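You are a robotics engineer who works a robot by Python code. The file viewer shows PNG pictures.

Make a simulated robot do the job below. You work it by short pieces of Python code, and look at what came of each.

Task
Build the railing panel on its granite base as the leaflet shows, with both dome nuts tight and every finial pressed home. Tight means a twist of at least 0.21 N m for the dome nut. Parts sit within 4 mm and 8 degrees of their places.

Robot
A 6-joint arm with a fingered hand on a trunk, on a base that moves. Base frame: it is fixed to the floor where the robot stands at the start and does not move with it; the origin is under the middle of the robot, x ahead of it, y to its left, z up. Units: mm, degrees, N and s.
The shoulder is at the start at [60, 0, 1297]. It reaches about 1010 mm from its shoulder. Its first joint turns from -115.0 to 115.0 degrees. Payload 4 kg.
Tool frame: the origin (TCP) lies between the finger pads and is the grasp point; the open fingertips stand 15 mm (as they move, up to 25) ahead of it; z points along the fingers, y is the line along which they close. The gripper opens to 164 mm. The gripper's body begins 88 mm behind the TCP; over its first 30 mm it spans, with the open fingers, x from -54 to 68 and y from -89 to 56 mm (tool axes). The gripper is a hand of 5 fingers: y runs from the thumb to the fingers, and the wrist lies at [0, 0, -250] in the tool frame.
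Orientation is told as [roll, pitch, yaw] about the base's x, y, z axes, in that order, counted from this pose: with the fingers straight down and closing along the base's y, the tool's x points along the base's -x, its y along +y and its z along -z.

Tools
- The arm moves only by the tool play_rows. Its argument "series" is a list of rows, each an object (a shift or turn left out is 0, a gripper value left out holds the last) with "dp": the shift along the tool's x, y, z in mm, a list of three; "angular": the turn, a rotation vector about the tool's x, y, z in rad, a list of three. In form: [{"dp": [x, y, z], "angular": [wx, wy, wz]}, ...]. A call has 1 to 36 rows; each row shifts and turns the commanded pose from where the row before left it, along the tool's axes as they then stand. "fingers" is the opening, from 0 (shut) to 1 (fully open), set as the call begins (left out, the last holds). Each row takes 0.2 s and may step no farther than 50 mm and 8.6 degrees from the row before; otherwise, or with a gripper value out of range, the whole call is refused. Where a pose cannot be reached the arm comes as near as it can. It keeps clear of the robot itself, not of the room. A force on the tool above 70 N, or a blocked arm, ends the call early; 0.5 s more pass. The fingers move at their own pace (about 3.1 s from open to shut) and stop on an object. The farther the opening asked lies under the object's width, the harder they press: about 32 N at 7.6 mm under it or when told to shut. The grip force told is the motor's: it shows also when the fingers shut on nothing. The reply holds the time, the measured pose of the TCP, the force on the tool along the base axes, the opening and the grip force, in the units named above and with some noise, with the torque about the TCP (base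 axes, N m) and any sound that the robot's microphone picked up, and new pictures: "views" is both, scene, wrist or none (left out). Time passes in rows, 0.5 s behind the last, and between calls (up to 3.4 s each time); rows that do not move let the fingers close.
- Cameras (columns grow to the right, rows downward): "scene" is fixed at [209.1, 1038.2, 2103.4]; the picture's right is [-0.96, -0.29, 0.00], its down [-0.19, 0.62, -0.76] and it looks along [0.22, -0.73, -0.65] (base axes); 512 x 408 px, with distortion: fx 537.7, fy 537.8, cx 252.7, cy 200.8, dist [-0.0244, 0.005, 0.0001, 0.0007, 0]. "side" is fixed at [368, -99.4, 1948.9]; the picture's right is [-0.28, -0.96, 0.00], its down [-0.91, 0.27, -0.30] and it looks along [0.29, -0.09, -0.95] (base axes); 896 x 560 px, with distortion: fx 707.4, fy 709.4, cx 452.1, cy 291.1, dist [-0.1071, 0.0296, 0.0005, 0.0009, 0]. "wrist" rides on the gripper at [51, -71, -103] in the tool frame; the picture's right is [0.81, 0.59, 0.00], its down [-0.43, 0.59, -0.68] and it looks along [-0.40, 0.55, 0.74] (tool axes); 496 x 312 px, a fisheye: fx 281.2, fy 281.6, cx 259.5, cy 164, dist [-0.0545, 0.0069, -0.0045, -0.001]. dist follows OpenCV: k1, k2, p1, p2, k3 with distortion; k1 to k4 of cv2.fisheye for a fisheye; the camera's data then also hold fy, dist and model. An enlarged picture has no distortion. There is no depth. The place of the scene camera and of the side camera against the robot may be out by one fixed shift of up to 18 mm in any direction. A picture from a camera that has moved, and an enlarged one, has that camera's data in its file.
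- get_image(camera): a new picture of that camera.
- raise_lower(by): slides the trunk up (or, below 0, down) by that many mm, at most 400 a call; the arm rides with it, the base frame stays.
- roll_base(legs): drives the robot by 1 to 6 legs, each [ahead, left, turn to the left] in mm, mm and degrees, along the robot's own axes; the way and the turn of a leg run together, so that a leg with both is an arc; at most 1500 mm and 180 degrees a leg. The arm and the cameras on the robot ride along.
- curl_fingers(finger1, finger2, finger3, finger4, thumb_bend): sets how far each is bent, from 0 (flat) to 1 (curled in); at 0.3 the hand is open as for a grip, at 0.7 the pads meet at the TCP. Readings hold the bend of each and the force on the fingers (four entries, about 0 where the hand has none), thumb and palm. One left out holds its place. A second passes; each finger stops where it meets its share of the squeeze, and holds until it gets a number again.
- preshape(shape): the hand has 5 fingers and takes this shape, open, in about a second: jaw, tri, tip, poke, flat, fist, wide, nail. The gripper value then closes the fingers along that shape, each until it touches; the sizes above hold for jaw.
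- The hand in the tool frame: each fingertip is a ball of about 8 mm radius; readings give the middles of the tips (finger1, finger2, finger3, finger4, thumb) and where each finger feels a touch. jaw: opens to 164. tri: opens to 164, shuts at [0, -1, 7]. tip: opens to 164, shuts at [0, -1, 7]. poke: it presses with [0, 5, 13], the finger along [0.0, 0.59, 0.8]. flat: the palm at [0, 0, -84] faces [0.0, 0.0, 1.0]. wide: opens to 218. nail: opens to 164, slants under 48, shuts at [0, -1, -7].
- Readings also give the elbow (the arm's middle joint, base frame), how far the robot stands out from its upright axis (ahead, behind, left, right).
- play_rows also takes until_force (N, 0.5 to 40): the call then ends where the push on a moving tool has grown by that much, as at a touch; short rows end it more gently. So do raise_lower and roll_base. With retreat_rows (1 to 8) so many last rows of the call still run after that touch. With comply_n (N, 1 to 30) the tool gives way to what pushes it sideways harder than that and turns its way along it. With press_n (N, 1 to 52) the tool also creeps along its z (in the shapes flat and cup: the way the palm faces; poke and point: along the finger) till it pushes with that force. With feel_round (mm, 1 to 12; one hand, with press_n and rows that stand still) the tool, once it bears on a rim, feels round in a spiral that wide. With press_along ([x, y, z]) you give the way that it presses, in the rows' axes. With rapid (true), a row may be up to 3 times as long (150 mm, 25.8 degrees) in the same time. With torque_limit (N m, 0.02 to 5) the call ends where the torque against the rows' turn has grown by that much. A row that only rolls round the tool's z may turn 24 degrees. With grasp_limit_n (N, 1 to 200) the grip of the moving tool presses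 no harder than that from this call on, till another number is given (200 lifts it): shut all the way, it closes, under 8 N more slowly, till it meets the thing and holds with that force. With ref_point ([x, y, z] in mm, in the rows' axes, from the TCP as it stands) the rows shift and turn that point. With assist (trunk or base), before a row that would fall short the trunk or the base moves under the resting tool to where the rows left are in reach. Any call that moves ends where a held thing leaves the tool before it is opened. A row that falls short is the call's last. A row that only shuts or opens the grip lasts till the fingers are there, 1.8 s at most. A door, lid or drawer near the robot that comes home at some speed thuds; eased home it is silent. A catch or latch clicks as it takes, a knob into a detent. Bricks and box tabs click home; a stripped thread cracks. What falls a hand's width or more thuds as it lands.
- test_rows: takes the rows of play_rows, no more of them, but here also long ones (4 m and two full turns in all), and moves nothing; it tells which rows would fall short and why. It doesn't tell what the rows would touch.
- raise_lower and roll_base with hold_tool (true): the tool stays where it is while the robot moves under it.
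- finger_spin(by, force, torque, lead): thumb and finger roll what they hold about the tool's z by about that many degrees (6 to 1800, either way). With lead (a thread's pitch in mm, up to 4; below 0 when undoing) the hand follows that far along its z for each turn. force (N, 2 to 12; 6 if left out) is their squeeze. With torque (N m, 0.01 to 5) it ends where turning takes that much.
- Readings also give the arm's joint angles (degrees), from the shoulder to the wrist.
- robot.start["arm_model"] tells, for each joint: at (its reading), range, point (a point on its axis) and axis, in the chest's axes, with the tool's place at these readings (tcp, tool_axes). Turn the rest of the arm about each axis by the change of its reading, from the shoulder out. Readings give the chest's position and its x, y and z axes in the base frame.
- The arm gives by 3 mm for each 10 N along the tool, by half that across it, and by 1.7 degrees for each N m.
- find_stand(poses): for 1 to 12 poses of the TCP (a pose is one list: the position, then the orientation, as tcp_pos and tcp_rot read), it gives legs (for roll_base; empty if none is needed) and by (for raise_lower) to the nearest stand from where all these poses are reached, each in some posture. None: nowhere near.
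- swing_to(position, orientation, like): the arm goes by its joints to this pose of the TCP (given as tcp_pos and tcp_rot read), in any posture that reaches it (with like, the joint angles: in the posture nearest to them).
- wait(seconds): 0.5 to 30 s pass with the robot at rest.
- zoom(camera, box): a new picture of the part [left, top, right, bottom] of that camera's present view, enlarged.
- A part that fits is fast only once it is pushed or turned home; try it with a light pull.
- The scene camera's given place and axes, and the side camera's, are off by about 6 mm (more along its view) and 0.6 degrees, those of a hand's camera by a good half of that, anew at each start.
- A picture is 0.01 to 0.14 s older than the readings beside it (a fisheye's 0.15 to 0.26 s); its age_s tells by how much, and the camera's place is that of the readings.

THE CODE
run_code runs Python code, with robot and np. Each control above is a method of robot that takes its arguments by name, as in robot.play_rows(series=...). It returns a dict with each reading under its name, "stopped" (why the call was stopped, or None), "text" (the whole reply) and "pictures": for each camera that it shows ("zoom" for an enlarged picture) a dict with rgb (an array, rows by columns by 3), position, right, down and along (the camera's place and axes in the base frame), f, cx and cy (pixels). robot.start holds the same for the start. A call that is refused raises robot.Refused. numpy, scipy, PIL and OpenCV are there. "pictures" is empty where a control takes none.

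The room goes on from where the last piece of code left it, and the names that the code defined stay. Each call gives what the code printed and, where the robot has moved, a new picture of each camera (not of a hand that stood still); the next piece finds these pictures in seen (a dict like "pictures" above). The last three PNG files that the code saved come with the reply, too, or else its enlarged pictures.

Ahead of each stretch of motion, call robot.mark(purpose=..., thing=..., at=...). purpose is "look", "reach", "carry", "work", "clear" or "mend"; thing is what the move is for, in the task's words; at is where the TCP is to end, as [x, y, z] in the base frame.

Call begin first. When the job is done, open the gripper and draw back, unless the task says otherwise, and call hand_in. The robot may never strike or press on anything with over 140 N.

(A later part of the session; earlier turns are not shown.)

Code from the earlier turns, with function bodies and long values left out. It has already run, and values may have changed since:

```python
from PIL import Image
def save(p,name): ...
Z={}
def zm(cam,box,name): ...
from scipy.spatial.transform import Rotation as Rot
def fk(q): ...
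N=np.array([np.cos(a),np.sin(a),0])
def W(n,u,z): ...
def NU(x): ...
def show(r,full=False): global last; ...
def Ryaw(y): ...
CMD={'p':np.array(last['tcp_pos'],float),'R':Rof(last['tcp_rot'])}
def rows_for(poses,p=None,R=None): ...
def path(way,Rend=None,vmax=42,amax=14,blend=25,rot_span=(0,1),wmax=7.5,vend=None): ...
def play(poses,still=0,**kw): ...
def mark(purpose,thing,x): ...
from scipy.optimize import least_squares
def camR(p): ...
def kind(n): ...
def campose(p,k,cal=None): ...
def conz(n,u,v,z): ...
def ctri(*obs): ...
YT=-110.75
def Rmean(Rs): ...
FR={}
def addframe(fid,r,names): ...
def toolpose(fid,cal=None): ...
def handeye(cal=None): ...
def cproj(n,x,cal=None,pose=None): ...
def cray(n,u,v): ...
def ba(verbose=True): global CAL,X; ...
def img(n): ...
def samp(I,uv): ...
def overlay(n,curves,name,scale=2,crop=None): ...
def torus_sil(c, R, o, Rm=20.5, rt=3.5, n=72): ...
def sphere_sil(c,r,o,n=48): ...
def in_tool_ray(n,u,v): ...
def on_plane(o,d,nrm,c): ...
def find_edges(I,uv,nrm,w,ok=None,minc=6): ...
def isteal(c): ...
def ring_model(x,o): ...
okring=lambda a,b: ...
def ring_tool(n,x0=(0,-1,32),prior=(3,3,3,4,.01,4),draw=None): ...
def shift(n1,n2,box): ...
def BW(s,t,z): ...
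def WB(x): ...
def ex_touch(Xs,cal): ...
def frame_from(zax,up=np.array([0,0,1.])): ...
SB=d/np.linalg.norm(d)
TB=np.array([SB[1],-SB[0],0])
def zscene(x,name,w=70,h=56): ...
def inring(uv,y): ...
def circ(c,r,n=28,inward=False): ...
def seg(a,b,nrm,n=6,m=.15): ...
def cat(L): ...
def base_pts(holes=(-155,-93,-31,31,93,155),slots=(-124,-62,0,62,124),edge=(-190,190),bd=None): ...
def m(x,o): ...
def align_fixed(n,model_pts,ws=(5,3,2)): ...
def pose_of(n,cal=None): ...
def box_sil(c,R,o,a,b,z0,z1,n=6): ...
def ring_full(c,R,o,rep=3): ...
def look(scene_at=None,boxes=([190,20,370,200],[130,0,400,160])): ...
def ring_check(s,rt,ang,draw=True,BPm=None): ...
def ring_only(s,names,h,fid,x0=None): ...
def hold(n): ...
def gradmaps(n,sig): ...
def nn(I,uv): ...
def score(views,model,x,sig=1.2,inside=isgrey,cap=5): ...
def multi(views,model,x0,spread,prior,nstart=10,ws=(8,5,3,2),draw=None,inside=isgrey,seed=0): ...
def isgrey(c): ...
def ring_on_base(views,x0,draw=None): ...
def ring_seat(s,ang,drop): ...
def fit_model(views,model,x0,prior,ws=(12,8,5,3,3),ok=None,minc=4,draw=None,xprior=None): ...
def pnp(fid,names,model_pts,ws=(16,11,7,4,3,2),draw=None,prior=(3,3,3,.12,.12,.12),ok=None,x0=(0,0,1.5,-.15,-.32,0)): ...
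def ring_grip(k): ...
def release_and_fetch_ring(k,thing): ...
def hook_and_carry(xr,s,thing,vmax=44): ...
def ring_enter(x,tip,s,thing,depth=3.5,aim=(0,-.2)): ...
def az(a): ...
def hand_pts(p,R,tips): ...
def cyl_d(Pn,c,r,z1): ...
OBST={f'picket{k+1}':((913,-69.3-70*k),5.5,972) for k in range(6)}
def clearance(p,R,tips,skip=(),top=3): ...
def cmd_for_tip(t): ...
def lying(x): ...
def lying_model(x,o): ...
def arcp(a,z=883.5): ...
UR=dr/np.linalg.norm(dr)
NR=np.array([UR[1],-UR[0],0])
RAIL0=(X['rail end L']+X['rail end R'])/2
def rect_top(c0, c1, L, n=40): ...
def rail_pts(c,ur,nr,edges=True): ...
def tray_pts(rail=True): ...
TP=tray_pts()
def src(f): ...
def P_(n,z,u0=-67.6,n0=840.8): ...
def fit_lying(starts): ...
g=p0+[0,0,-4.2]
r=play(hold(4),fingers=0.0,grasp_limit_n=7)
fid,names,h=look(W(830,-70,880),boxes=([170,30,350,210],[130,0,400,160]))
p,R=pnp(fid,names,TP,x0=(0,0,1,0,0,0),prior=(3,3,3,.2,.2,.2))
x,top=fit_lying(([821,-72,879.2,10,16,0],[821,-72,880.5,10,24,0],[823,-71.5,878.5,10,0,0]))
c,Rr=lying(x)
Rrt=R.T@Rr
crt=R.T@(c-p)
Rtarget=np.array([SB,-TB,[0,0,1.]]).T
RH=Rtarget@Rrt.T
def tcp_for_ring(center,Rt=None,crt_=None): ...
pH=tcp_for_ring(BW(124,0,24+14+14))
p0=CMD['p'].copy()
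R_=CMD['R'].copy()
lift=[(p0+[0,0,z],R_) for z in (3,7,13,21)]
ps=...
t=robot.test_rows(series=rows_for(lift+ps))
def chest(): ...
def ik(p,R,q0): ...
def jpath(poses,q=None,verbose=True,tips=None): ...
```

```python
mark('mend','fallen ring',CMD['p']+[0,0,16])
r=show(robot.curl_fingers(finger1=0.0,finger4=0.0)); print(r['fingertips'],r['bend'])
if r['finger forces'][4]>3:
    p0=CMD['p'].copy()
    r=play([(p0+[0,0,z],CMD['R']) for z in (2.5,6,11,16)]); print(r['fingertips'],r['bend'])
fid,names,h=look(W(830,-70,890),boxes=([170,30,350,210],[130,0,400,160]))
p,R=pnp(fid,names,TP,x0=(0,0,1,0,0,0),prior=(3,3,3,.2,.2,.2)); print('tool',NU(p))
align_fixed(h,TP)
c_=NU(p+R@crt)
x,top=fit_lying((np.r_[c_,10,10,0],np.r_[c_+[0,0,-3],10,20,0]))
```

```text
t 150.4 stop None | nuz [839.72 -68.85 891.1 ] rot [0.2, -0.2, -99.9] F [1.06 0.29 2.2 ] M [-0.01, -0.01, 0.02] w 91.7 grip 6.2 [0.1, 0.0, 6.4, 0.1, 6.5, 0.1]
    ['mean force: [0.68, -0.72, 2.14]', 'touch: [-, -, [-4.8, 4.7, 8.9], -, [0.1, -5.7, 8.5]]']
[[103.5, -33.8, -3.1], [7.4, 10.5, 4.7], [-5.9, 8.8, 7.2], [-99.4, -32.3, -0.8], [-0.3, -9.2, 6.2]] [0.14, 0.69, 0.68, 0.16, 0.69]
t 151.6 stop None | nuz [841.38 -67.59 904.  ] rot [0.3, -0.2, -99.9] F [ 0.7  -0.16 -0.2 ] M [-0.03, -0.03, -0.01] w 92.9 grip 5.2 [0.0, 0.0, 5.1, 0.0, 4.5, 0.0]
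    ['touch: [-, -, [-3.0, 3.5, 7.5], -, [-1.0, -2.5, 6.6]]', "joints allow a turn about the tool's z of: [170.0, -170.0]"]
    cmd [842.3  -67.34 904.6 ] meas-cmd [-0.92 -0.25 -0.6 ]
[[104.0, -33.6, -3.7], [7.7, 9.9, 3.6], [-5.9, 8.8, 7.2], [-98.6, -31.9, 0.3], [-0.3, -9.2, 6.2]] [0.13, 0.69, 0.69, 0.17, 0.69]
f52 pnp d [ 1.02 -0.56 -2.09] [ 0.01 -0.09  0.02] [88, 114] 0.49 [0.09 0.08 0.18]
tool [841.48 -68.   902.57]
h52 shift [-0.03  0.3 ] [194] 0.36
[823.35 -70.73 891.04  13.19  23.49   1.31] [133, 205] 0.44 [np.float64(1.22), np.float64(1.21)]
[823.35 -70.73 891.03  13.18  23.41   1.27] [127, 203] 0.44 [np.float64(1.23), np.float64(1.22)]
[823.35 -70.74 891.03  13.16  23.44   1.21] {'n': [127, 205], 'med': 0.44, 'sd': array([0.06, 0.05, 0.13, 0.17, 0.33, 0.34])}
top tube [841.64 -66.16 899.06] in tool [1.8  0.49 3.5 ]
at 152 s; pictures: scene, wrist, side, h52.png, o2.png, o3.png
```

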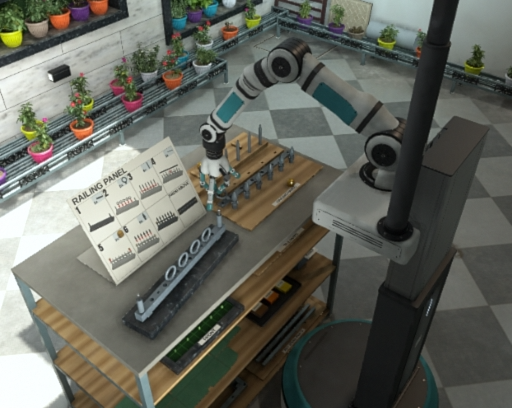

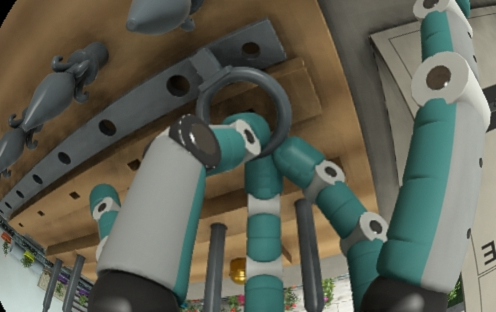

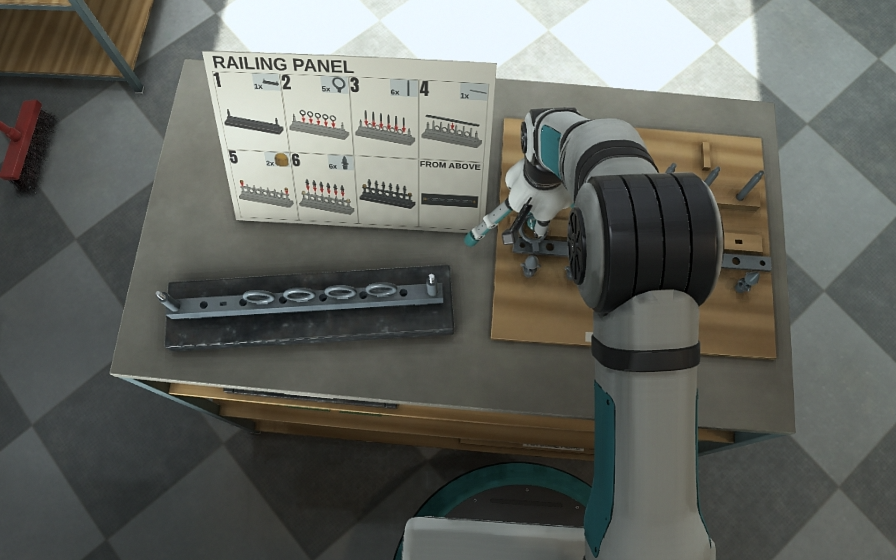

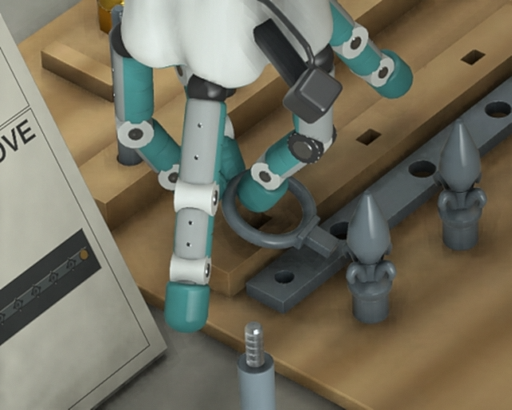

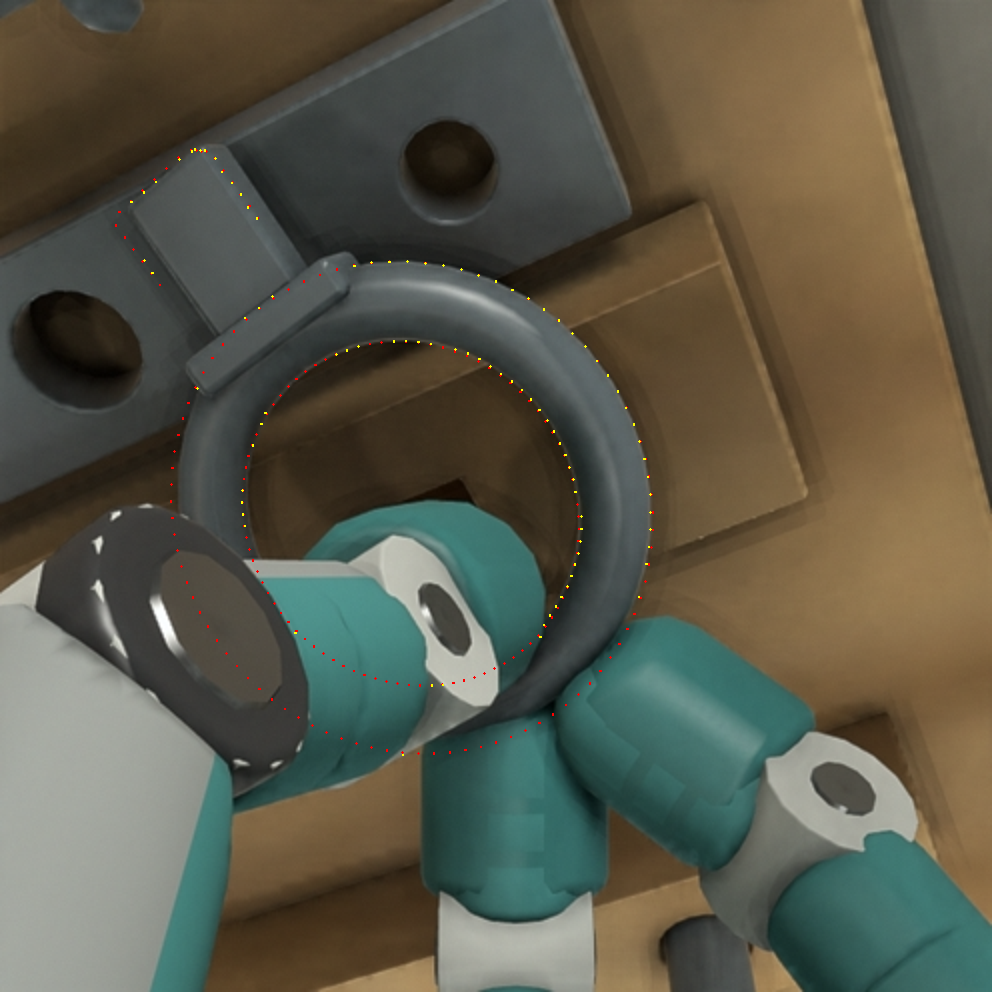

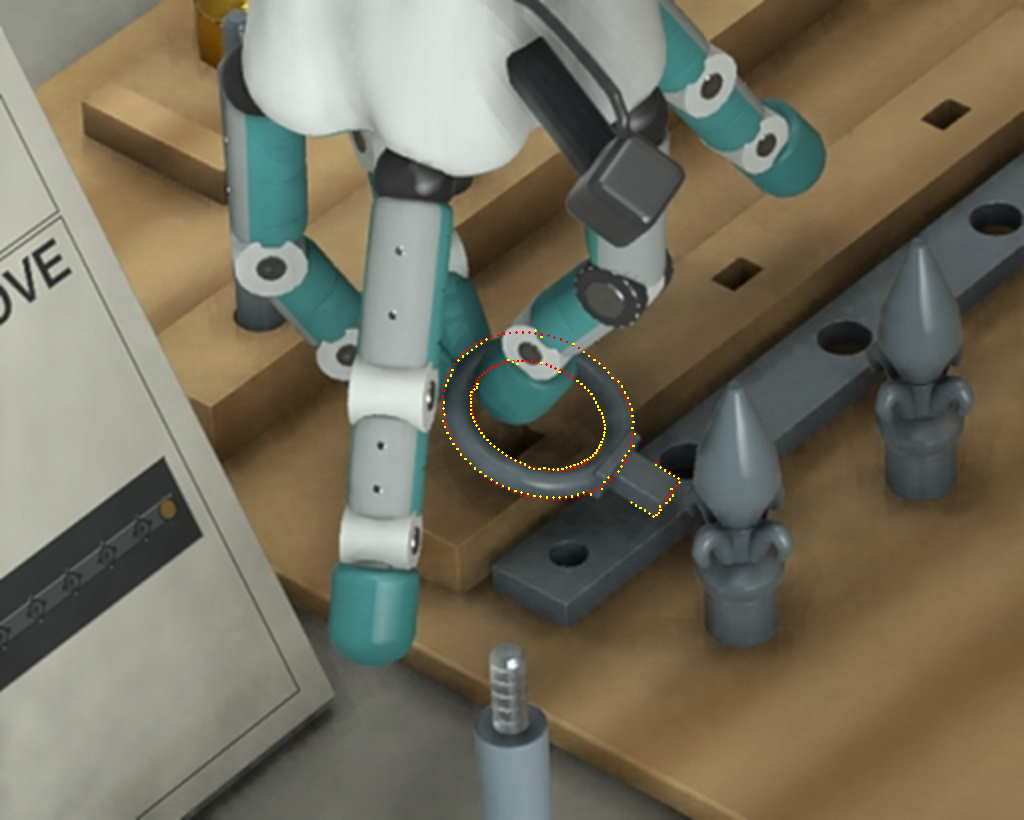

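```python
zm('wrist',[170,30,350,210],'chk'); print('shift',shift(names[0],'chk',(90,70,190,200)))
x,top=fit_lying(([823.3,-70.7,889.5,9,17,0],[823.3,-70.7,888.5,9,20,0],[823.3,-70.7,890,9,14,0],[823.5,-70.7,889,8,23,0]))
```

```text
shift (array([0., 0.]), np.float32(0.998582))
[823.28 -70.7  890.83   9.65  19.01   1.16] [119, 208] 0.35 [np.float64(1.19), np.float64(1.19)]
[823.35 -70.73 891.04  13.17  23.46   1.24] [127, 203] 0.44 [np.float64(1.23), np.float64(1.19)]
[823.35 -70.73 891.03  13.18  23.41   1.27] [127, 203] 0.44 [np.float64(1.23), np.float64(1.2)]
[823.35 -70.73 891.05  13.2   23.54   1.3 ] [135, 204] 0.45 [np.float64(1.22), np.float64(1.19)]
[823.36 -70.75 891.    13.15  23.35   1.24] {'n': [126, 205], 'med': 0.45, 'sd': array([0.06, 0.05, 0.13, 0.17, 0.33, 0.34])}
top tube [841.66 -66.17 899.01] in tool [1.78 0.5  3.56]
at 152 s; pictures: chk.png, o2.png, o3.png
```

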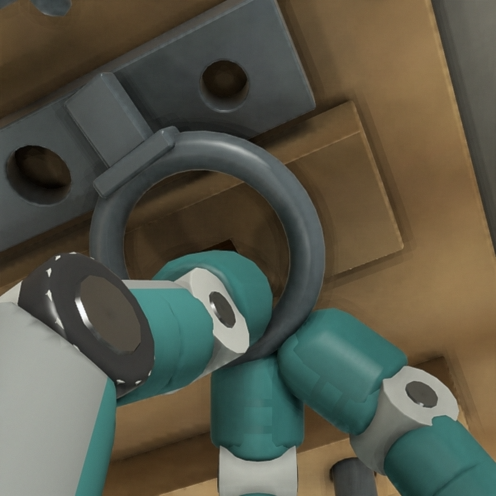

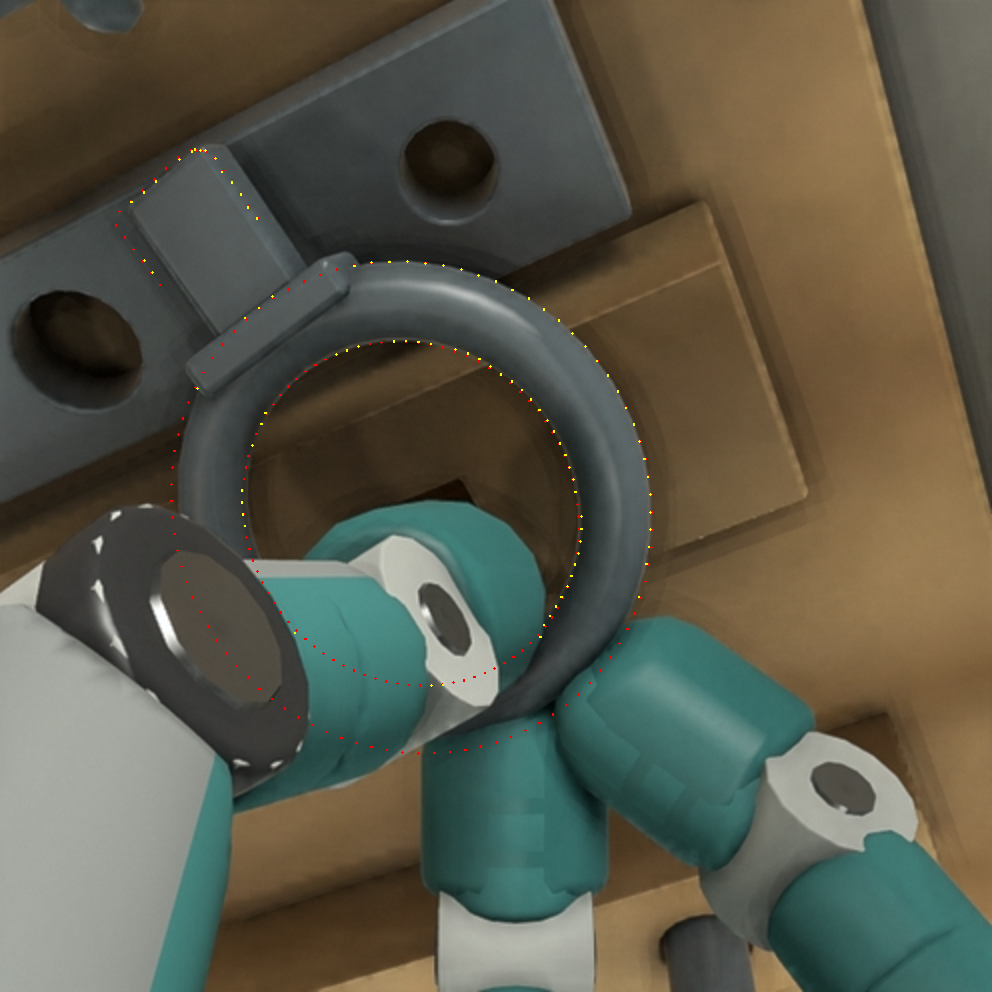

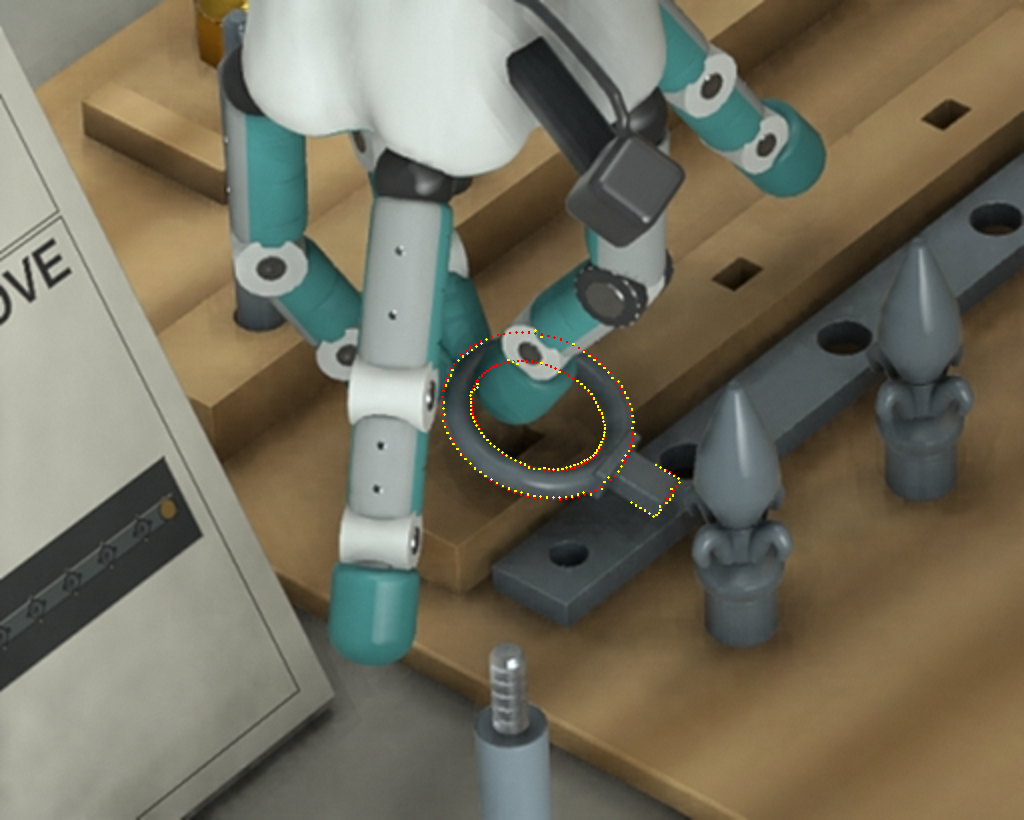

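```python
for views,dr in (([names[0]],['o2.png']),([h],['o3.png'])):
    res=[]
    for x0 in ([823.3,-70.7,889.5,9,17,0],[823.3,-70.7,888.5,9,20,0],[823.3,-70.7,890,9,14,0],[823.5,-70.7,889,8,23,0]):
        x,i=multi(views,lying_model,x0,[1,1,.6,2,2,1],[2,2,2,8,10,5],nstart=5); res.append((i['score'][0],x))
    x=max(res,key=lambda t:t[0])[1]
    x,i=fit_model(views,lying_model,x,[3,3,3,8,10,5],ws=(3,2),ok=lambda a,b:isgrey(a),draw=dr); print(x,i)
    c,Rr=lying(x); top=c+Rr[:,2]*20.5; print('top tube',NU(top),'in tool',R.T@(top-p))
print(NU(FR[fid]['p']),last['tcp_pos'],Z[names[0]]['position'],Z['chk']['position'])
```

```text
[824.59 -71.16 887.8   10.61  19.84   1.35] {'n': [168], 'med': 0.2, 'sd': array([0.07, 0.05, 0.15, 0.2 , 0.45, 0.5 ])}
top tube [843.52 -67.47 894.72] in tool [0.18 2.06 7.86]
[824.62 -72.28 889.14  10.24  19.59   1.39] {'n': [205], 'med': 0.25, 'sd': array([1.41, 1.58, 1.72, 0.43, 0.51, 0.36])}
top tube [843.61 -68.71 895.98] in tool [-1.06  1.92  6.6 ]
[840.45 -67.44 904.66] [763.8, -359.3, 904.0] [ 700.7 -295.2 1007.7] [ 700.7 -295.2 1007.7]
at 152 s; pictures: o2.png, o3.png
```

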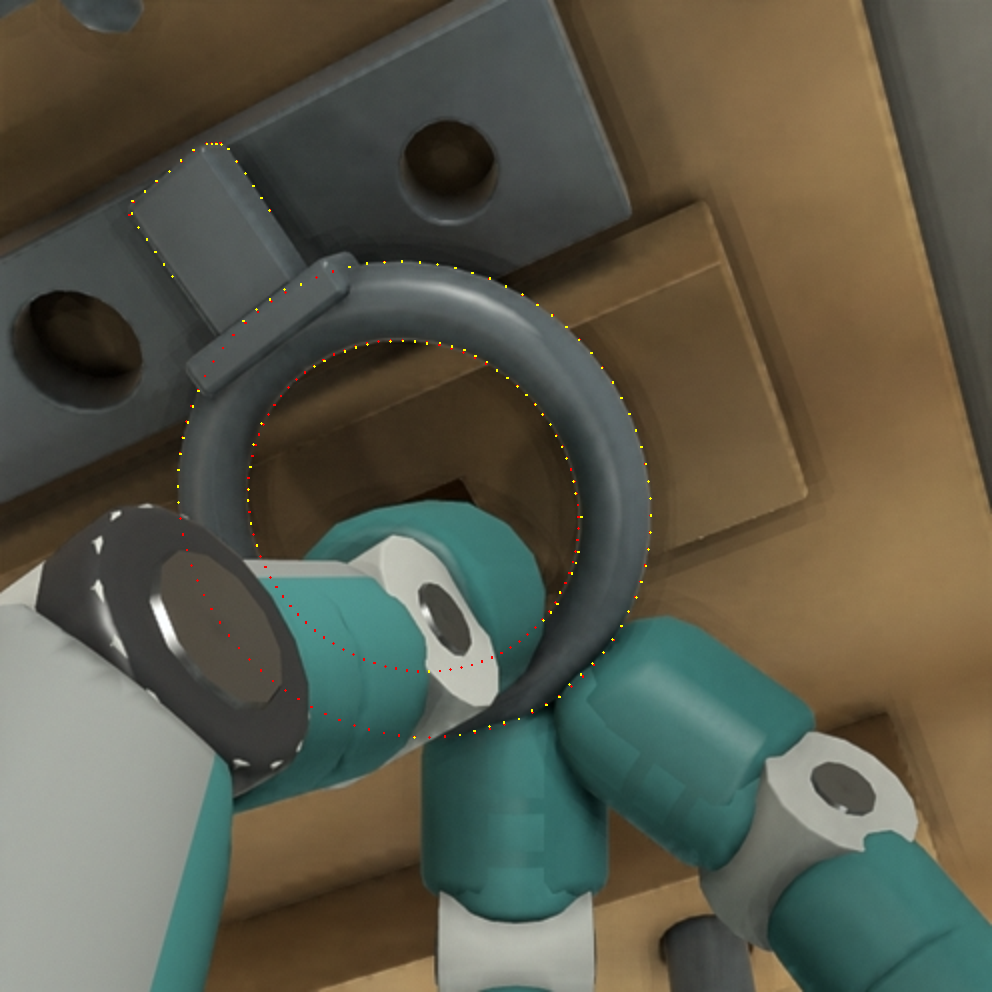

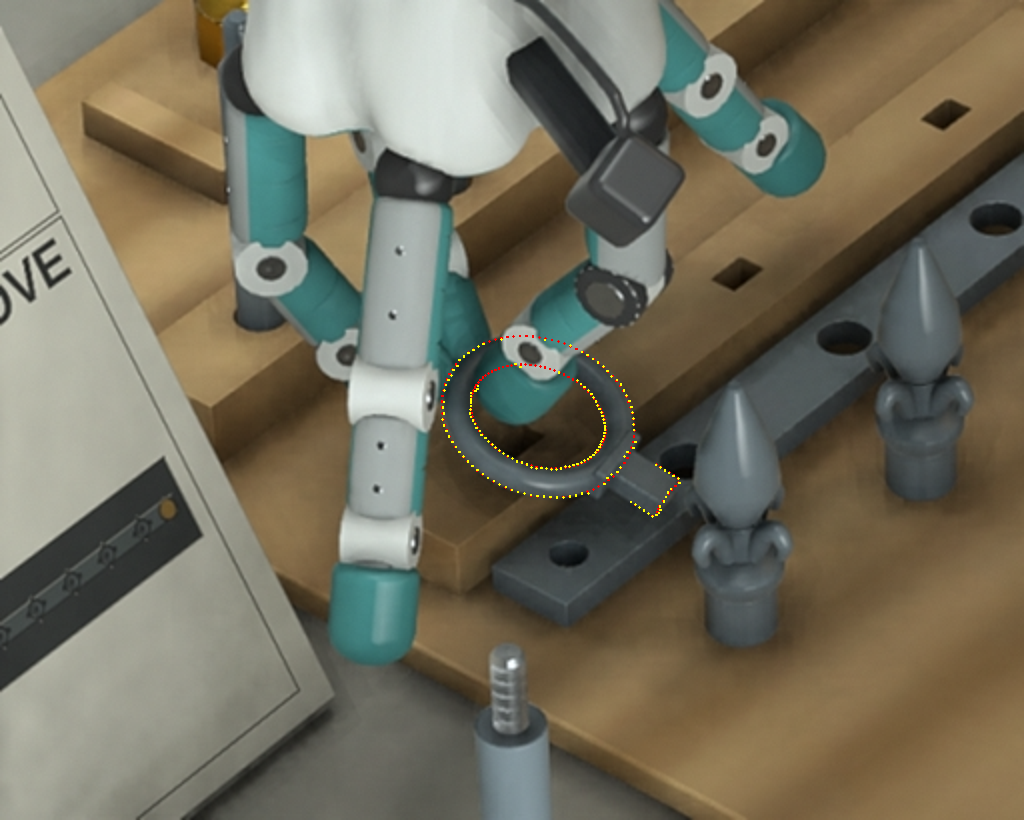

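```python
r=play(hold(2),fingers=0.0,grasp_limit_n=8); print(r['fingertips'],r['bend'])
n_prev=names[0]
fid,names,h=look(W(830,-70,890),boxes=([170,30,350,210],[130,0,400,160]))
print('shift',shift(n_prev,names[0],(90,70,190,200)))
hp,hR=handeye()
def ring_in_tool(n,x0,draw=None,spread=(1,1,1,3,2,2)):
    # x: centre in tool, tilt (about tool x), roll about the ring's long axis, turn in its plane
    def mod(x,o):
        c,Rr=rit(x); return ring_full(c,Rr,o)
    v=[(n,lambda x:(hp,hR))]
    best=[]
    rng=np.random.default_rng(0)
    for k in range(10):
        xs=np.array(x0)+(np.array(spread)*rng.normal(size=6) if k else 0)
        x,i=fit_model(v,mod,xs,[3,3,3,8,8,8],ws=(8,5,3,2),ok=lambda a,b:isgrey(a)); best.append((sum(i['n'])/(i['med']+.25),x))
    x=max(best,key=lambda t:t[0])[1]
    x,i=fit_model(v,mod,x,[3,3,3,8,8,8],ws=(3,2),ok=lambda a,b:isgrey(a),draw=[draw] if draw else None)
    c,Rr=rit(x); print('ring in tool',x,i['n'],i['med'],'top',c+Rr[:,2]*20.5); return x
RR0=np.array([[1,0,0],[0,0,-1],[0,1,0.]]).T
def rit(x): return np.array(x[:3]),Rot.from_rotvec([-np.radians(x[3]),0,0]).as_matrix()@RR0@Rot.from_rotvec(np.radians([0,x[5],x[4]])).as_matrix()
xt=ring_in_tool(names[0],[0.2,-17.2,14.8,20,1,0],draw='o2.png')
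```

```text
t 152.4 stop None | nuz [841.6  -67.61 904.  ] rot [0.2, -0.2, -99.9] F [ 0.03  0.76 -0.7 ] M [-0.01, 0.02, 0.0] w 2.4 grip 0.3 [0.0, 0.0, 0.1, 0.0, 0.0, 0.0]
    ['mean force: [0.12, 0.0, -0.47]', "joints allow a turn about the tool's z of: [170.0, -170.0]"]
    cmd [842.3  -67.34 904.6 ] meas-cmd [-0.7  -0.28 -0.6 ]
[[111.8, -36.7, -10.8], [6.4, 8.5, 7.1], [-7.3, 8.1, 6.8], [-107.7, -34.7, -7.3], [-0.2, -10.7, 7.1]] [0.0, 0.68, 0.68, 0.09, 0.69]
shift (array([-5.65, -7.12]), np.float32(0.7282344))
ring in tool [  0.97 -17.9   15.43  12.86  -8.75   0.73] [94] 0.53 top [ 1.23  2.09 10.88]
at 153 s; pictures: scene, wrist, side, w53_1.png, h53.png, o2.png
```

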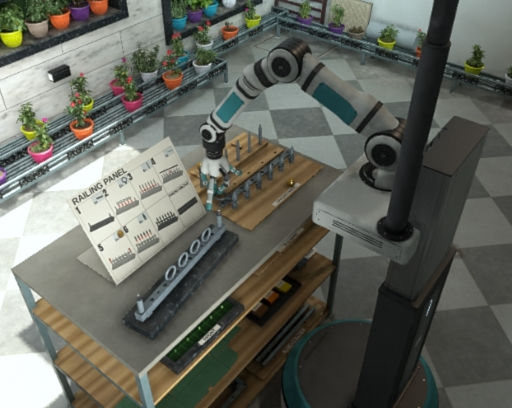

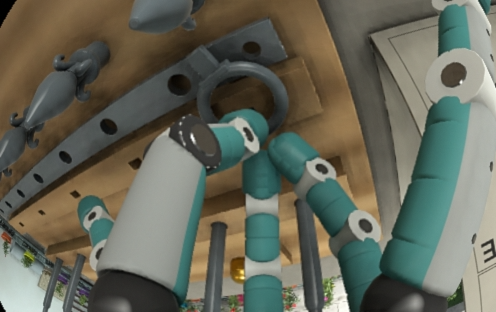

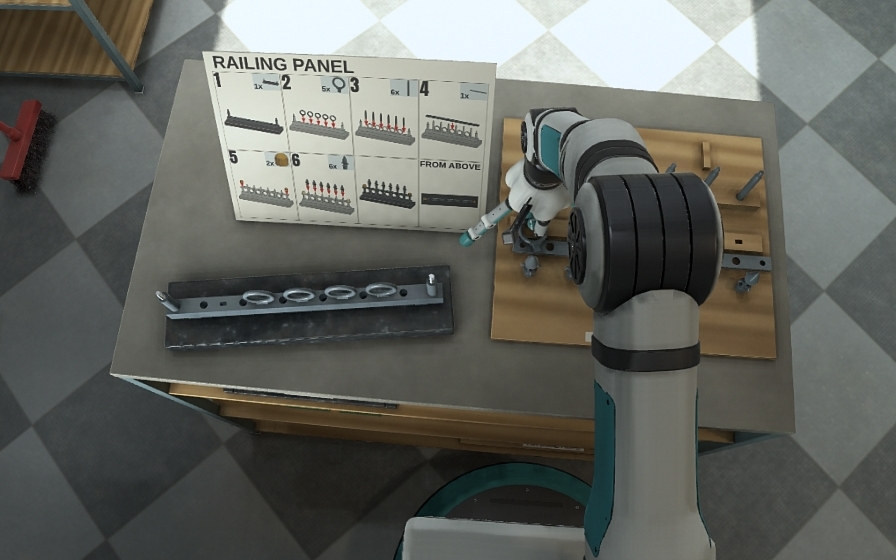

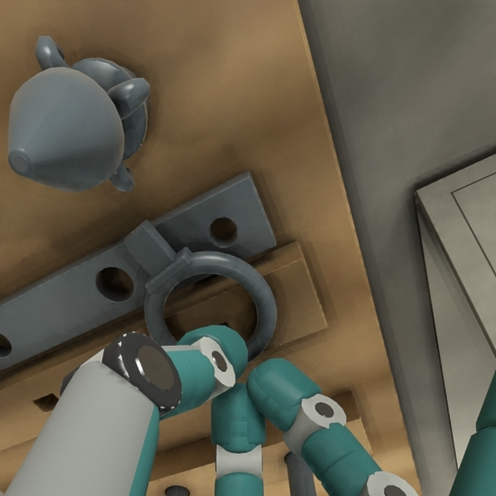

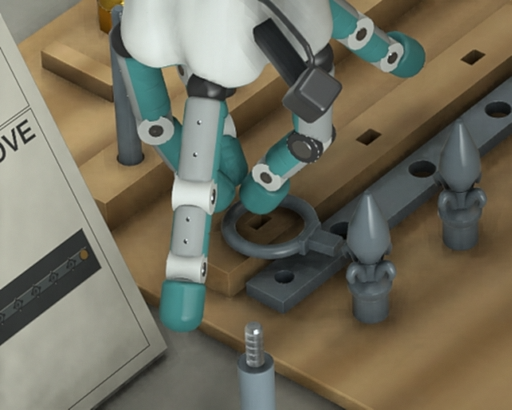

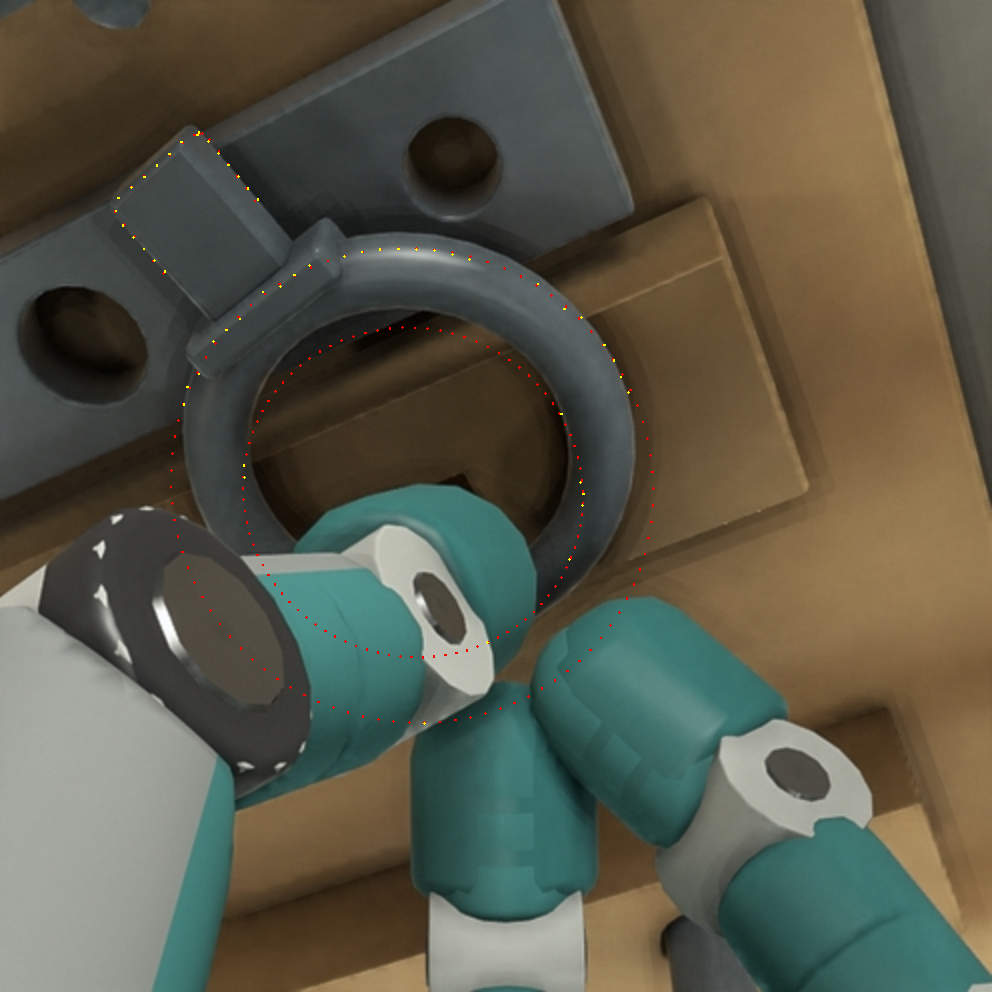

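```python
fid,names,h=look(W(830,-70,880),boxes=([170,30,350,210],[130,0,400,160]))
p,R=pnp(fid,names,TP,x0=(0,0,1,0,0,0),prior=(3,3,3,.2,.2,.2)); print('tool',NU(p))
align_fixed(h,TP)
x,top=fit_lying(([824.5,-71,878.7,12,0,0],[826,-71,878.7,16,0,0]))
XR=x.copy()
print('rail',NU(RAIL0),NU(UR),NU(NR))
print({k:NU(v) for k,v in X.items()})
def roll_n(deg): return Rot.from_rotvec(N*np.radians(deg)).as_matrix()
Rp=roll_n(24)@Ryaw(YT); f4=np.array([-111,-36,-9.])
print('f4 offset',NU(Rp@f4))
```

```text
f54 pnp d [ 0.73 -0.77 -0.91] [ 0.03 -0.1   0.04] [89, 120] 0.46 [0.09 0.09 0.17]
tool [841.38 -68.24 903.78]
h54 shift [-0.02  0.27] [182] 0.36
[823.87 -71.79 878.93  10.9   -0.67   0.51] [127, 206] 0.34 [np.float64(1.32), np.float64(1.32)]
[823.88 -71.79 878.92  10.9   -0.68   0.49] [130, 206] 0.35 [np.float64(1.32), np.float64(1.31)]
[823.88 -71.79 878.9   10.89  -0.76   0.55] {'n': [132, 205], 'med': 0.34, 'sd': array([0.05, 0.05, 0.09, 0.12, 0.2 , 0.26])}
top tube [844.01 -67.91 878.67] in tool [-0.05  2.52 25.12]
rail [ 801.47 -256.02  867.23] [0.01 1.   0.  ] [ 1.   -0.01  0.  ]
{'studR top': array([697.63,  81.73, 985.5 ]), 'hole6': array([691.32, 126.33, 916.71]), 'slot5': array([687.2 , 157.17, 916.7 ]), 'hole5': array([683.07, 187.79, 916.7 ]), 'hole4': array([674.62, 249.22, 916.7 ]), 'hole1': array([649.54, 433.46, 916.71]), 'studL top': array([643.58, 478.09, 985.51]), 'rail end L': array([802.49, -56.05, 867.23]), 'rail end R': array([ 800.44, -455.99,  867.22]), 'fin1 tip': array([758.42, -69.16, 933.09]), 'fin6 tip': array([ 756.95, -418.95,  933.1 ]), 'pick6 tip': array([ 912.38, -419.86,  970.14]), 'pick6 hole': array([ 912.19, -419.41,  878.82]), 'pick1 hole': array([913.58, -69.35, 878.8 ]), 'pick1 tip': array([913.28, -69.33, 971.57]), 'ringblock corner':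 array([818.15, -34.42, 875.18]), 'pick2 hole': array([ 913.19, -139.49,  878.82]), 'pick3 hole': array([ 912.71, -209.49,  878.82]), 'rail h1': array([ 802.2 , -100.94,  867.22]), 'rail cNL': array([790.07, -40.91, 867.24]), 'rail cFL': array([813.67, -41.07, 867.24]), 'rb FL': array([848.68, -34.45, 875.17]), 'pb NL': array([897.86, -34.52, 878.78]), 'pb FL': array([928.59, -34.74, 878.84]), 'rail h4': array([ 801.38, -286.98,  867.23]), 'rail h3': array([ 801.54, -225.16,  867.23]), 'ring1 c': array([833.45, -74.29, 899.03]), 'ring5 c': array([ 832.12, -414.19,  899.02])}
f4 offset [ -36.29 -104.98  -36.89]
at 153 s; pictures: h54.png, o2.png, o3.png
```

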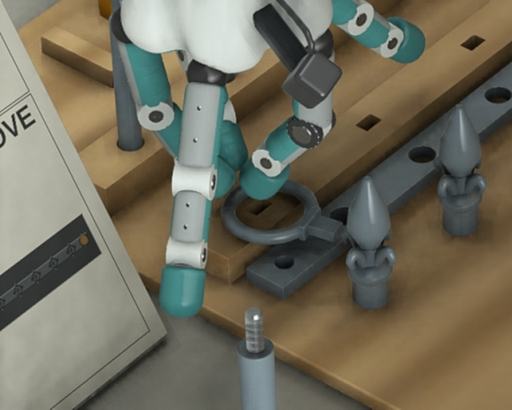

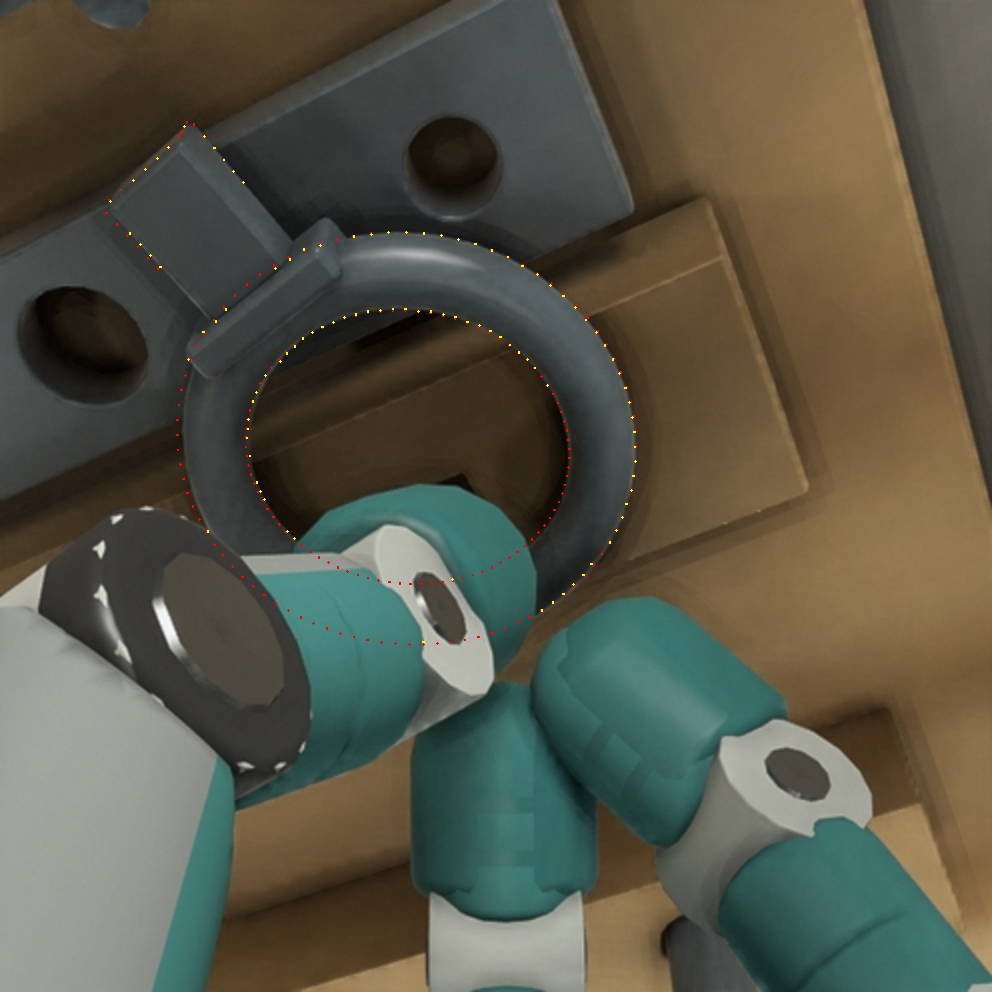

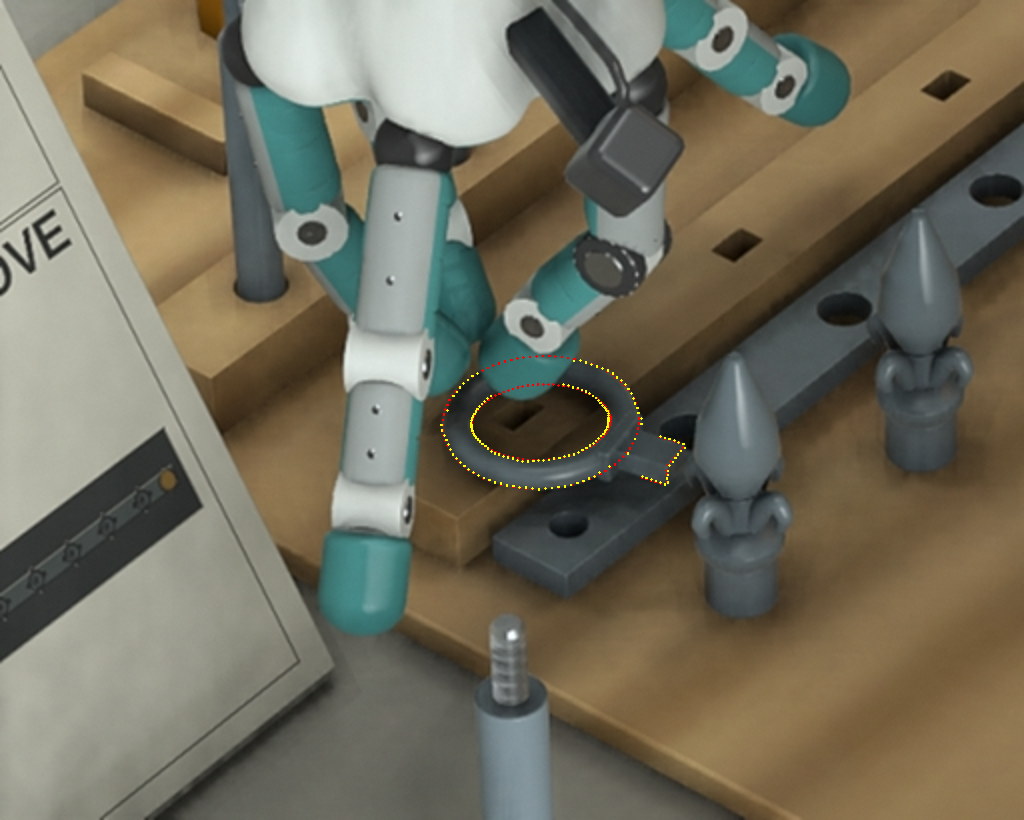

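```python
print(last['text'])
r=robot.get_image(camera='wrist'); print(r['text'])
a=Image.fromarray(np.asarray(Z['h52']['rgb']).astype(np.uint8)); b=Image.fromarray(np.asarray(Z['h53']['rgb']).astype(np.uint8)); c_=Image.fromarray(np.asarray(Z['h54']['rgb']).astype(np.uint8))
im=Image.new('RGB',(a.width*3,a.height)); im.paste(a,(0,0)); im.paste(b,(a.width,0)); im.paste(c_,(2*a.width,0)); im.save('cmp.png')
save(r['pictures']['wrist'],'cur_w.png')
```

```text
time_s: 152.4
tcp_pos: [764.0, -359.4, 904.0]
tcp_rot: [0.2, -0.2, -99.9]
wrist_force: [0.3, 0.7, -0.7]
mean force: [0.12, 0.0, -0.47]
moment: [-0.01, 0.02, 0.0]
width: 2.4
finger_force: 0.3
shape: tip
bend: [0.0, 0.68, 0.68, 0.09, 0.69]
finger forces: [0.0, 0.0, 0.1, 0.0, 0.0, 0.0]
fingertips: [[111.8, -36.7, -10.8], [6.4, 8.5, 7.1], [-7.3, 8.1, 6.8], [-107.7, -34.7, -7.3], [-0.2, -10.7, 7.1]]
joint angles: [-7.0, 56.0, 0.0, 88.3, -0.4, 35.3, -3.3]
elbow: [499.9, -297.7, 1459.9]
joints allow a turn about the tool's z of: [170.0, -170.0]
trunk travel left (down, up): [-825.0, 165.0]
robot x, y, heading: [137.1, -201.2, -20.7]
stands out: [698.0, 337.0, 313.0, 308.0]
chest position: [141.4, -202.9, 1296.4]
chest axes: [[0.9368, -0.3498, -0.0021], [0.3498, 0.9368, -0.0011], [0.0024, 0.0003, 1.0]]
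taken
at 153 s; pictures: cmp.png, cur_w.png
```

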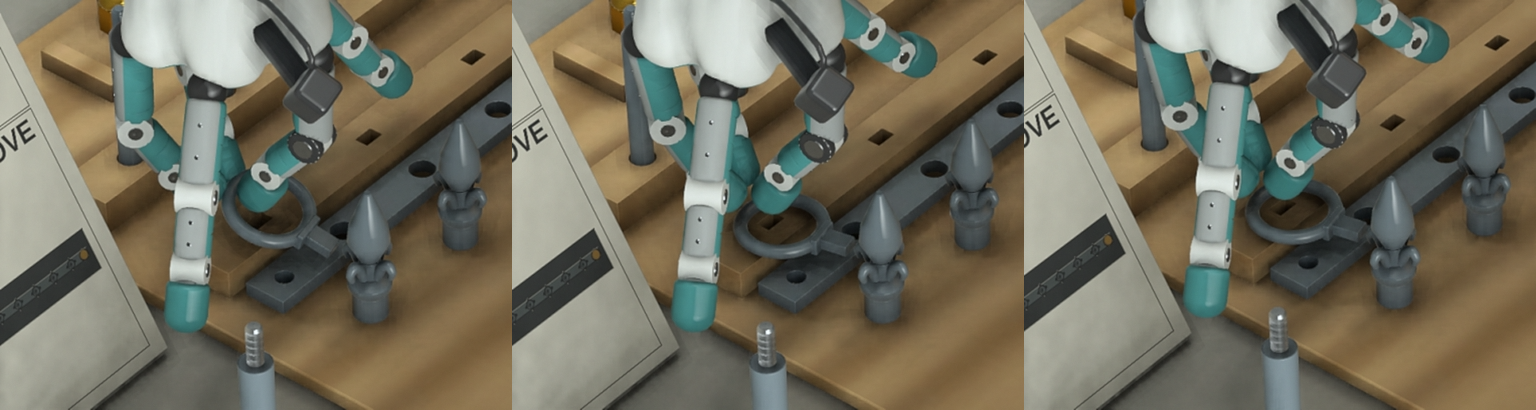

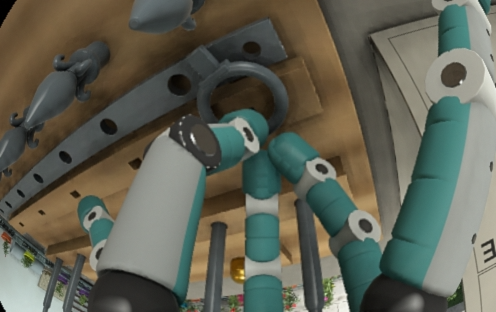

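```python
hole=RAIL0+93*UR; print(NU(hole))
tgt=hole+[0,0,13]-Rp@f4
ps=path([(CMD['p']+tgt)/2+[0,0,3],tgt],Rp,amax=3,vmax=8,wmax=5.5,rot_span=(0,1))
print(len(ps),NU(tgt))
tips0=[[112,-36,-10],[11,15,6.5],[-11,15,6.5],[-111,-36,-9],[0,-18,6.5]]
jpath(ps+[(tgt+[0,0,-9],Rp),(tgt+[0,0,-9]-56*UR,Rp)],tips=tips0)
mark('mend','top rail under the fallen ring',tgt)
r=play(ps,fingers=0.12,grasp_limit_n=5); print(r['fingertips'])
fid,names,h=look(hole+[0,0,10],boxes=([170,30,350,210],[130,0,400,160]))
p,R=pnp(fid,names,TP,x0=(0,0,0,0,0,0),prior=(3,3,3,.2,.2,.2)); print('tool',NU(p),'f4',NU(p+R@np.array(r['fingertips'][3])))
```

```text
[ 801.94 -163.02  867.23]
7 [838.23 -58.04 917.11]
[842. -67. 905.] [-6. 56.  0. 88.  2. 36. -6.] 0.0 [('finial1', 11.8), ('picket1', 15.2)]
[842. -66. 907.] [ -5.  56.   0.  88.   8.  36. -10.] 0.0 [('finial1', 12.0), ('picket1', 17.4)]
[841. -64. 910.] [ -3.  56.   0.  89.  16.  37. -16.] 0.0 [('finial1', 12.2), ('picket1', 21.0)]
[840. -63. 913.] [ -1.  56.   0.  89.  24.  38. -22.] 0.0 [('finial1', 12.0), ('picket1', 24.0)]
[839. -60. 915.] [  1.  56.   0.  89.  32.  40. -28.] 0.0 [('finial1', 11.6), ('picket1', 22.9)]
[839. -59. 917.] [  2.  56.   0.  89.  36.  41. -31.] 0.0 [('finial1', 11.1), ('picket1', 21.8)]
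[838. -58. 917.] [  2.  57.   0.  89.  38.  42. -32.] 0.0 [('finial1', 10.9), ('picket1', 21.4)]
[838. -58. 908.] [  2.  58.   0.  89.  38.  41. -33.] 0.0 [('finial1', 6.8), ('picket1', 20.3)]
[ 838. -114.  908.] [  8.  58.   0.  88.  36.  43. -36.] 0.0 [('finial2', 8.2), ('finial3', 20.3)]
t 154.7 stop None | nuz [837.56 -58.56 916.5 ] rot [0.5, 23.8, -110.7] F [-0.25 -0.2  -0.1 ] M [0.0, 0.0, -0.01] w 19.4 grip 0.0 [0.1, 0.0, 0.0, 0.0, 0.1, 0.0]
    ["joints allow a turn about the tool's z of: [200.0, -140.0]"]
    cmd [838.23 -58.04 917.11] meas-cmd [-0.67 -0.51 -0.61]
[[112.8, -36.7, -11.1], [11.5, 14.2, 5.8], [-10.9, 14.8, 6.3], [-108.6, -35.6, -7.7], [0.4, -18.3, 6.6]]
f55 pnp d [ 1.2  -0.27  0.16] [ 0.   -0.   -0.17] [51, 65] 0.4 [0.15 0.15 0.33]
tool [837.93 -58.32 917.25] f4 [ 801.78 -160.52  880.24]
at 155 s; pictures: scene, wrist, side, w55_0.png, w55_1.png, h55.png
```

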